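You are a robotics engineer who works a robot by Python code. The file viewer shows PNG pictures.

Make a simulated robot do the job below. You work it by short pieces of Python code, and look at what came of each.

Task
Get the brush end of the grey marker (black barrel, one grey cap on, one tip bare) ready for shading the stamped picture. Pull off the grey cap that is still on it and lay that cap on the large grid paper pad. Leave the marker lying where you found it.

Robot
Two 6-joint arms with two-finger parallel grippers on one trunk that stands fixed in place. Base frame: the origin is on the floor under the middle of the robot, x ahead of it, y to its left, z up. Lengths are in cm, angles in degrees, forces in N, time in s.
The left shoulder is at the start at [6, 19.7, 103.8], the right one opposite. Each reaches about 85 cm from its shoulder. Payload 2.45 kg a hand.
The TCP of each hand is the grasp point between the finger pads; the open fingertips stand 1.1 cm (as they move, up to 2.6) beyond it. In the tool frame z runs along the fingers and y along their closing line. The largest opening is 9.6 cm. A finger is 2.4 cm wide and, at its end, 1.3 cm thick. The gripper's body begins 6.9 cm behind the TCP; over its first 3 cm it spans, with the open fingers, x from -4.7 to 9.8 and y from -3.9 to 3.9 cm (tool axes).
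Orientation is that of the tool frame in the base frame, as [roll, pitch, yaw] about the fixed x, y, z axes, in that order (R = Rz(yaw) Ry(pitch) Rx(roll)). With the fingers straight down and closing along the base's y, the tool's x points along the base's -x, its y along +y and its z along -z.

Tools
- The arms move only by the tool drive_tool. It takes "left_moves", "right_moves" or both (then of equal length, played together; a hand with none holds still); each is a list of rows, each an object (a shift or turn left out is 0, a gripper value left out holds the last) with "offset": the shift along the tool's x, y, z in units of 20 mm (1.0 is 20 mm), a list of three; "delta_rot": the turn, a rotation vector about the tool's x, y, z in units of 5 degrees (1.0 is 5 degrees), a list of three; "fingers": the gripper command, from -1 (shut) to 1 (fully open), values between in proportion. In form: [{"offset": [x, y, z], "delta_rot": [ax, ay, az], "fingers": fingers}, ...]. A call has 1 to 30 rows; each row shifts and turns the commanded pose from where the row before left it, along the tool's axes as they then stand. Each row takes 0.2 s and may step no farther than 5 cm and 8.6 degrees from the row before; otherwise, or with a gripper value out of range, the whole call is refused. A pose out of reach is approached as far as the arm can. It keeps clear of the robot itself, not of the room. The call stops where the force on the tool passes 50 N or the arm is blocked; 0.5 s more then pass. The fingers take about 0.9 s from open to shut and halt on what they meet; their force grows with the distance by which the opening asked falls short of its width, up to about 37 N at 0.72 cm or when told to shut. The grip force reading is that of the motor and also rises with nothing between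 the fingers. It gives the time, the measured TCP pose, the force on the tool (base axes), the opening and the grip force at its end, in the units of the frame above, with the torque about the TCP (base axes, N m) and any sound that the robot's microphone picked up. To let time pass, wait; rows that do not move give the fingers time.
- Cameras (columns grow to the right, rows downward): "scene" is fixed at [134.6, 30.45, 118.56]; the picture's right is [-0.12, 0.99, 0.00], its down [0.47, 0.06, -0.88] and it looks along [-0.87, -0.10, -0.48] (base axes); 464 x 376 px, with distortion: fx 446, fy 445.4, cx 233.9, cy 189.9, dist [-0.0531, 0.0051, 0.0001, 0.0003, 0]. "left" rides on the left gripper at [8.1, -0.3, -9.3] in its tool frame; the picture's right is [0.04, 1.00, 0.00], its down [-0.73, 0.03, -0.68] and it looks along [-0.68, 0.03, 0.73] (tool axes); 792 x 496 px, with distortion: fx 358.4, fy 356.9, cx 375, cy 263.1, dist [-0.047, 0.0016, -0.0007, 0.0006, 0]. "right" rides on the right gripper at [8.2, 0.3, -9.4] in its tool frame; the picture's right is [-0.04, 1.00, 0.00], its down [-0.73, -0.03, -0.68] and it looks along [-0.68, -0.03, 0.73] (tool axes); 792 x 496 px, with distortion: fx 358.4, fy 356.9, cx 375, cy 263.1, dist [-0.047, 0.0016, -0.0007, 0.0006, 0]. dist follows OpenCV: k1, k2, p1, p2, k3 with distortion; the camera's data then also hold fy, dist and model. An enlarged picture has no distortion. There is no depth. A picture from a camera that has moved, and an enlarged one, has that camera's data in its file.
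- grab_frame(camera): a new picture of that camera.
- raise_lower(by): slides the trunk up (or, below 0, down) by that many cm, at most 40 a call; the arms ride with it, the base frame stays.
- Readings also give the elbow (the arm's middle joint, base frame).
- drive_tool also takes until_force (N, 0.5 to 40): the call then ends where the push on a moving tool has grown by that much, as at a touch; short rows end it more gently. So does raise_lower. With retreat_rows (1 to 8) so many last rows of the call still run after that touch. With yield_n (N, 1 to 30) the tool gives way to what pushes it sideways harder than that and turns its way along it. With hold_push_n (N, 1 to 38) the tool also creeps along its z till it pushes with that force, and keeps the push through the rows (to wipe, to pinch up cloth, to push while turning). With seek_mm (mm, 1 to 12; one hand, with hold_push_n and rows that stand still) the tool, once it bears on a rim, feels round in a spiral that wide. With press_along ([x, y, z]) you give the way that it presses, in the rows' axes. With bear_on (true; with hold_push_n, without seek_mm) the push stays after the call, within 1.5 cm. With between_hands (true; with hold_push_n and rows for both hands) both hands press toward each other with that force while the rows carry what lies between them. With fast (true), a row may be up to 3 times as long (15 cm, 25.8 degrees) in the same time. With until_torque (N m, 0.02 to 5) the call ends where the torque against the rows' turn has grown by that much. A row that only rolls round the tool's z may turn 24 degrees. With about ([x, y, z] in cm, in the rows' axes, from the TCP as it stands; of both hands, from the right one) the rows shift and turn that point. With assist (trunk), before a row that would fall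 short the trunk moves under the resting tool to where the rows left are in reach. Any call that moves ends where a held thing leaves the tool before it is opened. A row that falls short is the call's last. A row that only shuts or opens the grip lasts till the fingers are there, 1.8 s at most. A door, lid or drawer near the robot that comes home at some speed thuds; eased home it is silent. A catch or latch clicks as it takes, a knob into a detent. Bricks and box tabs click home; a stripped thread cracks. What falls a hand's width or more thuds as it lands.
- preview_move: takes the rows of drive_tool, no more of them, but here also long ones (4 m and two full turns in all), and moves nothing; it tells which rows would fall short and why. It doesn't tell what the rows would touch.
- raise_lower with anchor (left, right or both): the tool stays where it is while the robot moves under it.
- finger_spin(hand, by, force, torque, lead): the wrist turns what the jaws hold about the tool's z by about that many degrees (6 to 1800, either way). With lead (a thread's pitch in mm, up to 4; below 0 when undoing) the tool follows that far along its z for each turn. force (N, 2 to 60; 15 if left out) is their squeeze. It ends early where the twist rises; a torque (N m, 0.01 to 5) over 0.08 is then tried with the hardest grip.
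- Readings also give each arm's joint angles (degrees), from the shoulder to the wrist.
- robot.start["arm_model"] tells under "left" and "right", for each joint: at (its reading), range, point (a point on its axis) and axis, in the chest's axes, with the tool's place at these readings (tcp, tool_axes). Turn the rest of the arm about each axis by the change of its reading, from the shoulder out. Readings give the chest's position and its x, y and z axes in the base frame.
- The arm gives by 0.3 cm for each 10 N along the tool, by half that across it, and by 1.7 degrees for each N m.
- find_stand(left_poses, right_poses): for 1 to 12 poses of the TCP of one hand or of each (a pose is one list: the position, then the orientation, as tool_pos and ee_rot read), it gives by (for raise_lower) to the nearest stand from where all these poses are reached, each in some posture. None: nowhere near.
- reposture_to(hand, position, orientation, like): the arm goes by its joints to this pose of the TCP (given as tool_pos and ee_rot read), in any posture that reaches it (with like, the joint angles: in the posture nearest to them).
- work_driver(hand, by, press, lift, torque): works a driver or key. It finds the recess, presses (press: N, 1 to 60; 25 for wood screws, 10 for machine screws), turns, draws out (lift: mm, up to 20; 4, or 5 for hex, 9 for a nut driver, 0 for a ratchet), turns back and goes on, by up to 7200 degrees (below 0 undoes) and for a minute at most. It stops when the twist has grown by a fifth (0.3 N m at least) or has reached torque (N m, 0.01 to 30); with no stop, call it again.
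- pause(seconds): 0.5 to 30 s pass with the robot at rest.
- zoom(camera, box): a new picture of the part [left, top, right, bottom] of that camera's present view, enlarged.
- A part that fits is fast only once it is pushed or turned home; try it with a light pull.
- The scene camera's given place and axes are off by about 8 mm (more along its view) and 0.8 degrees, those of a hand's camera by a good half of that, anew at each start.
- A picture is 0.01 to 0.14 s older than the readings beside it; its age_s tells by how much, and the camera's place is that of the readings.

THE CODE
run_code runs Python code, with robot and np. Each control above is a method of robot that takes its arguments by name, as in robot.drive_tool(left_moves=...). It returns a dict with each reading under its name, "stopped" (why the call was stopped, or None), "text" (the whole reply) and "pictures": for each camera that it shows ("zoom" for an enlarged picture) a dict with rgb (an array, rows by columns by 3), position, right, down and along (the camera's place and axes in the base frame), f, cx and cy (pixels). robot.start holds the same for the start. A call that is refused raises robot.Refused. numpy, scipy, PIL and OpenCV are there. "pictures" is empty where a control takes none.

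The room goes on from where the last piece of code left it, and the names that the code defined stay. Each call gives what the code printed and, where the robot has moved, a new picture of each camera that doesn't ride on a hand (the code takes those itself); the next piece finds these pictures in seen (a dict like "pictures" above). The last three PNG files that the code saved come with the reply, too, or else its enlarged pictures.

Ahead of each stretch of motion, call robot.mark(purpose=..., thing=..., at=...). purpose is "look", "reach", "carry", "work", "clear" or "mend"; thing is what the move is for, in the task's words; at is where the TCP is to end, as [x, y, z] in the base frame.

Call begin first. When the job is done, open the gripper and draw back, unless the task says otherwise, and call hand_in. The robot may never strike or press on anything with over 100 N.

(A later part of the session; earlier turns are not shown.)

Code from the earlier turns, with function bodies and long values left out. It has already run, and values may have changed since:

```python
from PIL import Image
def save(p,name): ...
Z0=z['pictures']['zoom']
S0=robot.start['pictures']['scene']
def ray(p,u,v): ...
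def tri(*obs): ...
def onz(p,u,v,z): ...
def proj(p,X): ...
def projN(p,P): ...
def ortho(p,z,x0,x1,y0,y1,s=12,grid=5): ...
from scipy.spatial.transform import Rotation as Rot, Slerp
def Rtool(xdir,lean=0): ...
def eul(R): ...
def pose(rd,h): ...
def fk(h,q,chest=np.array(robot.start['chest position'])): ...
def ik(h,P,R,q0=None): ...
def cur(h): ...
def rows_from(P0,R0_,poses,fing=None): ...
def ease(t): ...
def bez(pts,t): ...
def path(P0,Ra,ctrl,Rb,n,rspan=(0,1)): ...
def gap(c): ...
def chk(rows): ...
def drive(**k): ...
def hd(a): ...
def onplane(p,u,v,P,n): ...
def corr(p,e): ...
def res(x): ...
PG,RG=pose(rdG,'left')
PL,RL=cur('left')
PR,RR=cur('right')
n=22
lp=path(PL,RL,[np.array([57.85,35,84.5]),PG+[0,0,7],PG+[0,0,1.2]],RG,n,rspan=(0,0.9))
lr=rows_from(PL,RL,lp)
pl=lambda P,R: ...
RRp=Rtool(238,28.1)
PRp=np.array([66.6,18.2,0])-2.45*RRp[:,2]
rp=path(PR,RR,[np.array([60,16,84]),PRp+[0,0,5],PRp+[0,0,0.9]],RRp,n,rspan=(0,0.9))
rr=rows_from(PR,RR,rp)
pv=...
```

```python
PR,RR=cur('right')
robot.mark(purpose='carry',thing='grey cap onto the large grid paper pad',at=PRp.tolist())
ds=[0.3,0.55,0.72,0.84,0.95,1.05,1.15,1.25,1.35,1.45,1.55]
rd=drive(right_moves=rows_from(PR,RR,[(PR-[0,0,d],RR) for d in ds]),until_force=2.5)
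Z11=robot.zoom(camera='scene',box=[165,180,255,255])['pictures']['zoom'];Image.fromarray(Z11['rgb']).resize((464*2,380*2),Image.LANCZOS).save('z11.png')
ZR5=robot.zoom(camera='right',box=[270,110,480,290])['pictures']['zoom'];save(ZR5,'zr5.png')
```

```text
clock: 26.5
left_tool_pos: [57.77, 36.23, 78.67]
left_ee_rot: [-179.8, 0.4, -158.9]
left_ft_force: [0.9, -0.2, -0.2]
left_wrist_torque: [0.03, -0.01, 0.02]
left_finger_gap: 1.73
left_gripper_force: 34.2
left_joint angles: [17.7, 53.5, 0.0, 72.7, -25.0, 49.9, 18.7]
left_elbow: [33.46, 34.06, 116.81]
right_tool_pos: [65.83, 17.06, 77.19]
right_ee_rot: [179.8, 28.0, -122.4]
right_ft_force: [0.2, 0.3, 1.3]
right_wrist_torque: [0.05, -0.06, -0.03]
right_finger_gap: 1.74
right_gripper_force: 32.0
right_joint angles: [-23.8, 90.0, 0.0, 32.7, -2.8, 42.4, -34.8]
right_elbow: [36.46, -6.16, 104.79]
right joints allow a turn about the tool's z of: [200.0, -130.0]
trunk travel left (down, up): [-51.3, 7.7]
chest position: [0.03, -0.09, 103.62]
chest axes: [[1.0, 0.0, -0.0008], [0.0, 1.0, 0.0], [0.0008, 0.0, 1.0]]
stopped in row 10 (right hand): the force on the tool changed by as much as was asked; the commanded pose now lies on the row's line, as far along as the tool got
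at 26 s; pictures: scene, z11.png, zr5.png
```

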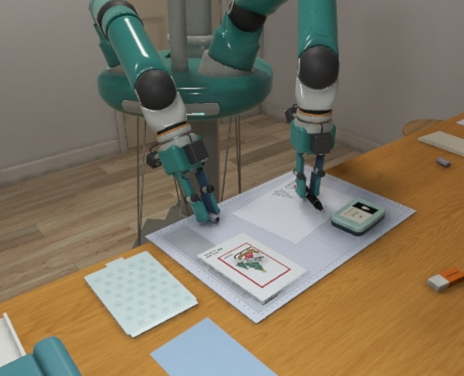

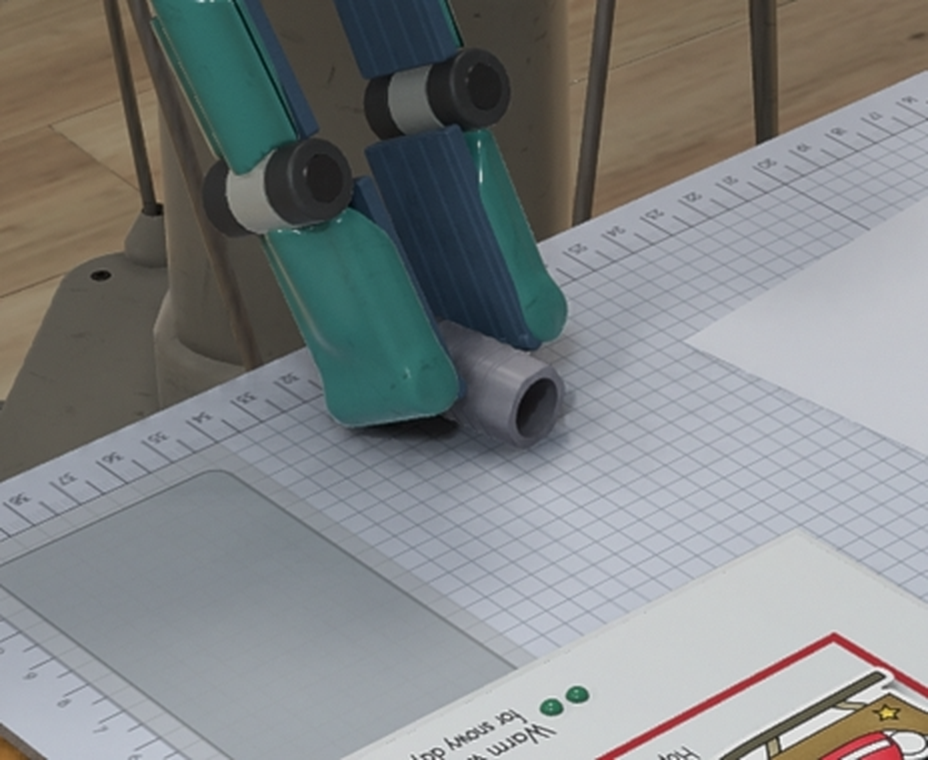

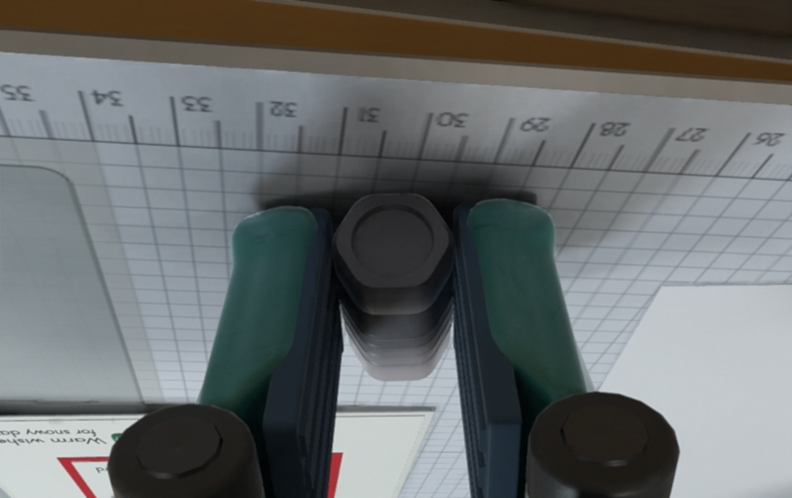

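```python
PR,RR=cur('right')
end=np.array([59.0,7.0,92.0])
robot.mark(purpose='clear',thing='grey cap on the grid paper pad',at=end.tolist())
rp=[(PR,RR)]*4+path(PR,RR,[PR-5*RR[:,2],PR-10*RR[:,2],end],RR,10)
rd=drive(right_moves=rows_from(PR,RR,rp,[gap(2.4),gap(3.2)]+[gap(3.8)]*12))
PL,RL=cur('left')
robot.mark(purpose='carry',thing='grey marker back where it was found',at=PG.tolist())
zs=[78.3,77.95,77.72,77.58,77.47,77.37,77.27,77.17,77.07]
sl=Slerp([0,1],Rot.from_matrix([RL,RG]))
lp=[(np.array([57.8,36.17,z]),sl(min(1,(i+1)/2)).as_matrix()) for i,z in enumerate(zs)]
rd=drive(left_moves=rows_from(PL,RL,lp),until_force=2.5)
L7=robot.grab_frame(camera='left')['pictures']['left'];save(L7,'l7.png')
Z12=robot.zoom(camera='scene',box=[270,160,350,232])['pictures']['zoom'];save(Z12,'z12.png')
Z11=robot.zoom(camera='scene',box=[165,180,255,255])['pictures']['zoom'];save(Z11,'z11.png')
```

```text
clock: 30.2
left_tool_pos: [57.77, 36.24, 78.67]
left_ee_rot: [-179.8, 0.4, -158.9]
left_ft_force: [0.0, 0.3, -0.7]
left_wrist_torque: [0.01, 0.01, -0.01]
left_finger_gap: 1.73
left_gripper_force: 33.8
left_joint angles: [17.7, 53.5, 0.0, 72.7, -25.0, 49.9, 18.8]
left_elbow: [33.46, 34.06, 116.81]
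right_tool_pos: [59.02, 7.11, 92.18]
right_ee_rot: [-179.9, 27.6, -122.2]
right_ft_force: [-0.3, 0.5, -0.6]
right_wrist_torque: [0.01, 0.02, 0.0]
right_finger_gap: 3.84
right_gripper_force: 0.1
right_joint angles: [-22.7, 51.0, 0.0, 81.9, -3.8, 32.4, -34.8]
right_elbow: [32.13, -15.66, 124.89]
right joints allow a turn about the tool's z of: [200.0, -130.0]
trunk travel left (down, up): [-51.3, 7.7]
chest position: [0.04, -0.08, 103.62]
chest axes: [[1.0, 0.0, -0.0008], [0.0, 1.0, -0.0002], [0.0008, 0.0002, 1.0]]
clock: 32.4
left_tool_pos: [57.74, 36.23, 77.49]
left_ee_rot: [-179.9, -0.2, -159.0]
left_ft_force: [0.0, -0.1, 1.3]
left_wrist_torque: [-0.02, -0.04, 0.01]
left_finger_gap: 1.73
left_gripper_force: 33.9
left_joint angles: [18.1, 55.3, 0.0, 71.7, -25.2, 49.5, 18.8]
left_elbow: [34.24, 33.97, 115.76]
right_tool_pos: [59.0, 7.08, 92.17]
right_ee_rot: [180.0, 27.5, -122.2]
right_ft_force: [0.6, -0.4, -0.1]
right_wrist_torque: [-0.01, 0.0, -0.02]
right_finger_gap: 3.84
right_gripper_force: 0.0
right_joint angles: [-22.7, 51.1, 0.0, 81.9, -3.8, 32.5, -34.8]
right_elbow: [32.13, -15.66, 124.89]
left joints allow a turn about the tool's z of: [190.0, -150.0]
trunk travel left (down, up): [-51.3, 7.7]
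chest position: [0.02, -0.1, 103.62]
chest axes: [[1.0, 0.0, -0.0006], [0.0, 1.0, 0.0001], [0.0006, -0.0001, 1.0]]
stopped in row 9 (left hand): the force on the tool changed by as much as was asked; the commanded pose now lies on the row's line, as far along as the tool got
at 32 s; pictures: scene, l7.png, z12.png, z11.png
```

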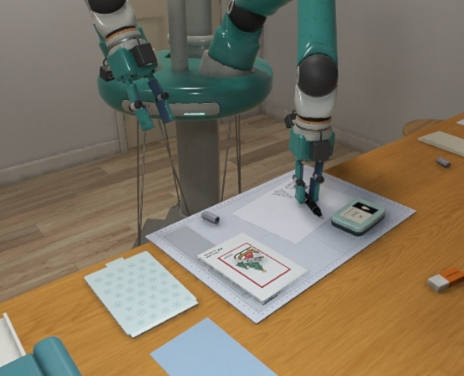

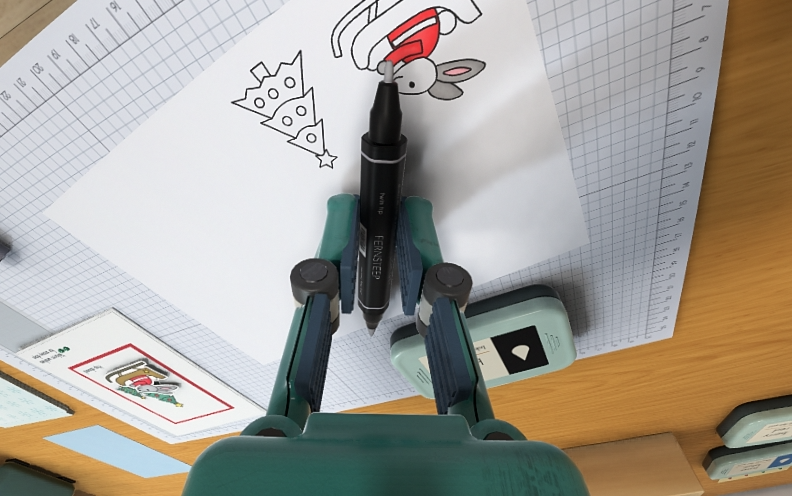

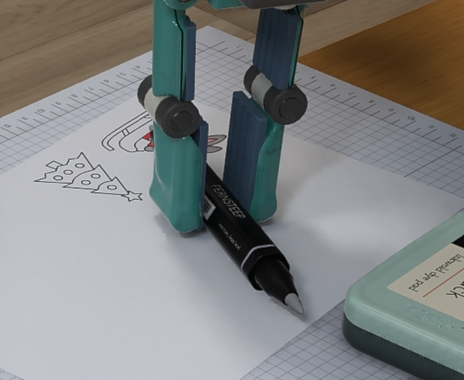

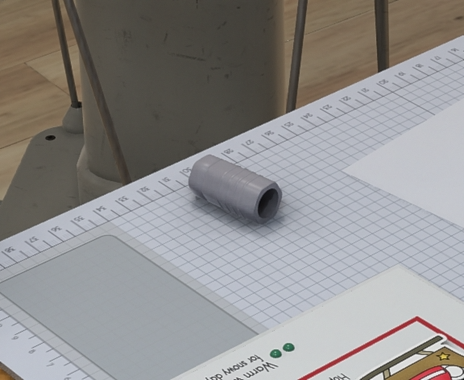

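```python
PL,RL=cur('left')
end=np.array([50.0,36.0,93.0])
robot.mark(purpose='clear',thing='grey marker',at=end.tolist())
lp=[(PL,RL)]*4+path(PL,RL,[PL+[0,0,6],PL+[0,0,12],end],RL,10)
rd=drive(left_moves=rows_from(PL,RL,lp,[gap(2.4),gap(3.2)]+[gap(4.2)]*12))
L8=robot.grab_frame(camera='left')['pictures']['left'];save(L8,'l8.png')
Z13=robot.zoom(camera='scene',box=[270,165,370,246])['pictures']['zoom']
Image.fromarray(np.hstack([Z0['rgb'],Z13['rgb']])).save('cmp.png')
S9=robot.grab_frame(camera='scene')['pictures']['scene']
Image.fromarray(np.hstack([S0['rgb'],S9['rgb']])).save('cmp2.png')
```

```text
clock: 36.3
left_tool_pos: [49.97, 35.92, 92.73]
left_ee_rot: [-179.9, 0.3, -159.0]
left_ft_force: [-0.9, -1.0, 0.5]
left_wrist_torque: [0.0, -0.01, 0.0]
left_finger_gap: 4.18
left_gripper_force: 0.0
left_joint angles: [14.6, 28.2, 0.0, 92.7, -23.4, 55.8, 19.1]
left_elbow: [24.37, 33.58, 128.29]
right_tool_pos: [59.01, 7.09, 92.16]
right_ee_rot: [180.0, 27.5, -122.2]
right_ft_force: [-0.2, 0.7, 0.3]
right_wrist_torque: [-0.02, -0.01, 0.02]
right_finger_gap: 3.84
right_gripper_force: 0.1
right_joint angles: [-22.7, 51.1, 0.0, 81.9, -3.8, 32.5, -34.8]
right_elbow: [32.13, -15.66, 124.89]
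left joints allow a turn about the tool's z of: [190.0, -150.0]
trunk travel left (down, up): [-51.3, 7.7]
chest position: [0.04, -0.09, 103.62]
chest axes: [[1.0, 0.0, -0.0008], [0.0, 1.0, 0.0], [0.0008, 0.0, 1.0]]
at 36 s; pictures: scene, l8.png, cmp.png, cmp2.png
```

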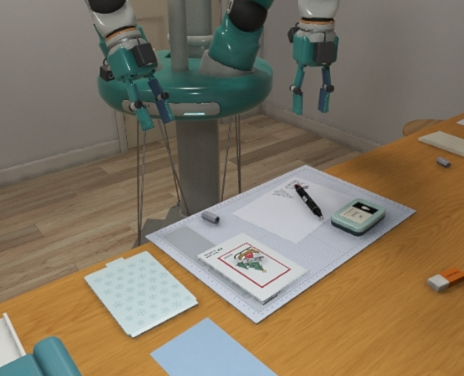

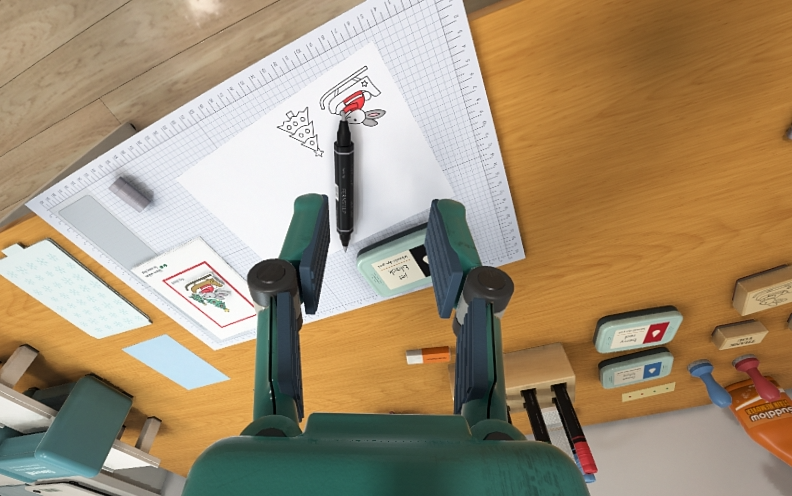

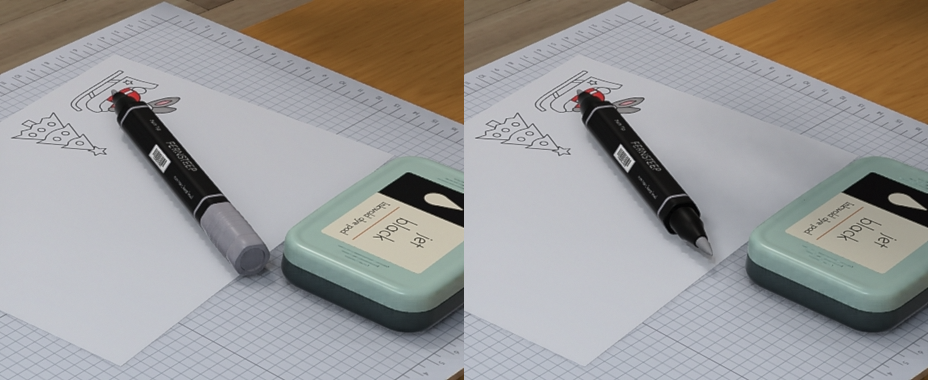

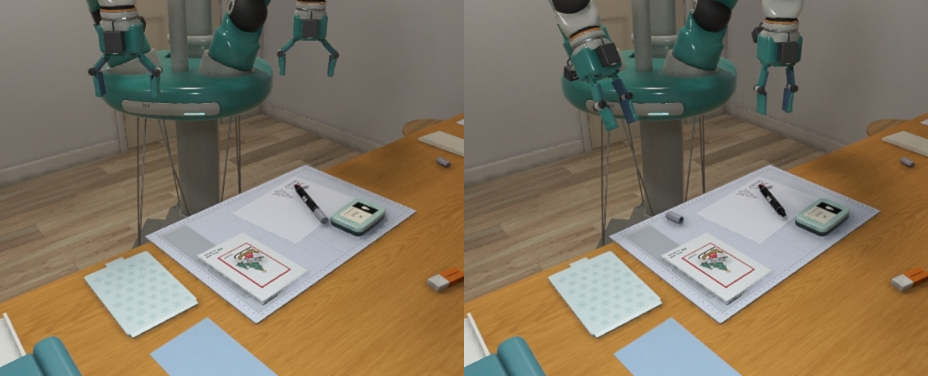

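Request:
hand_in()

```text
Handed in.
```

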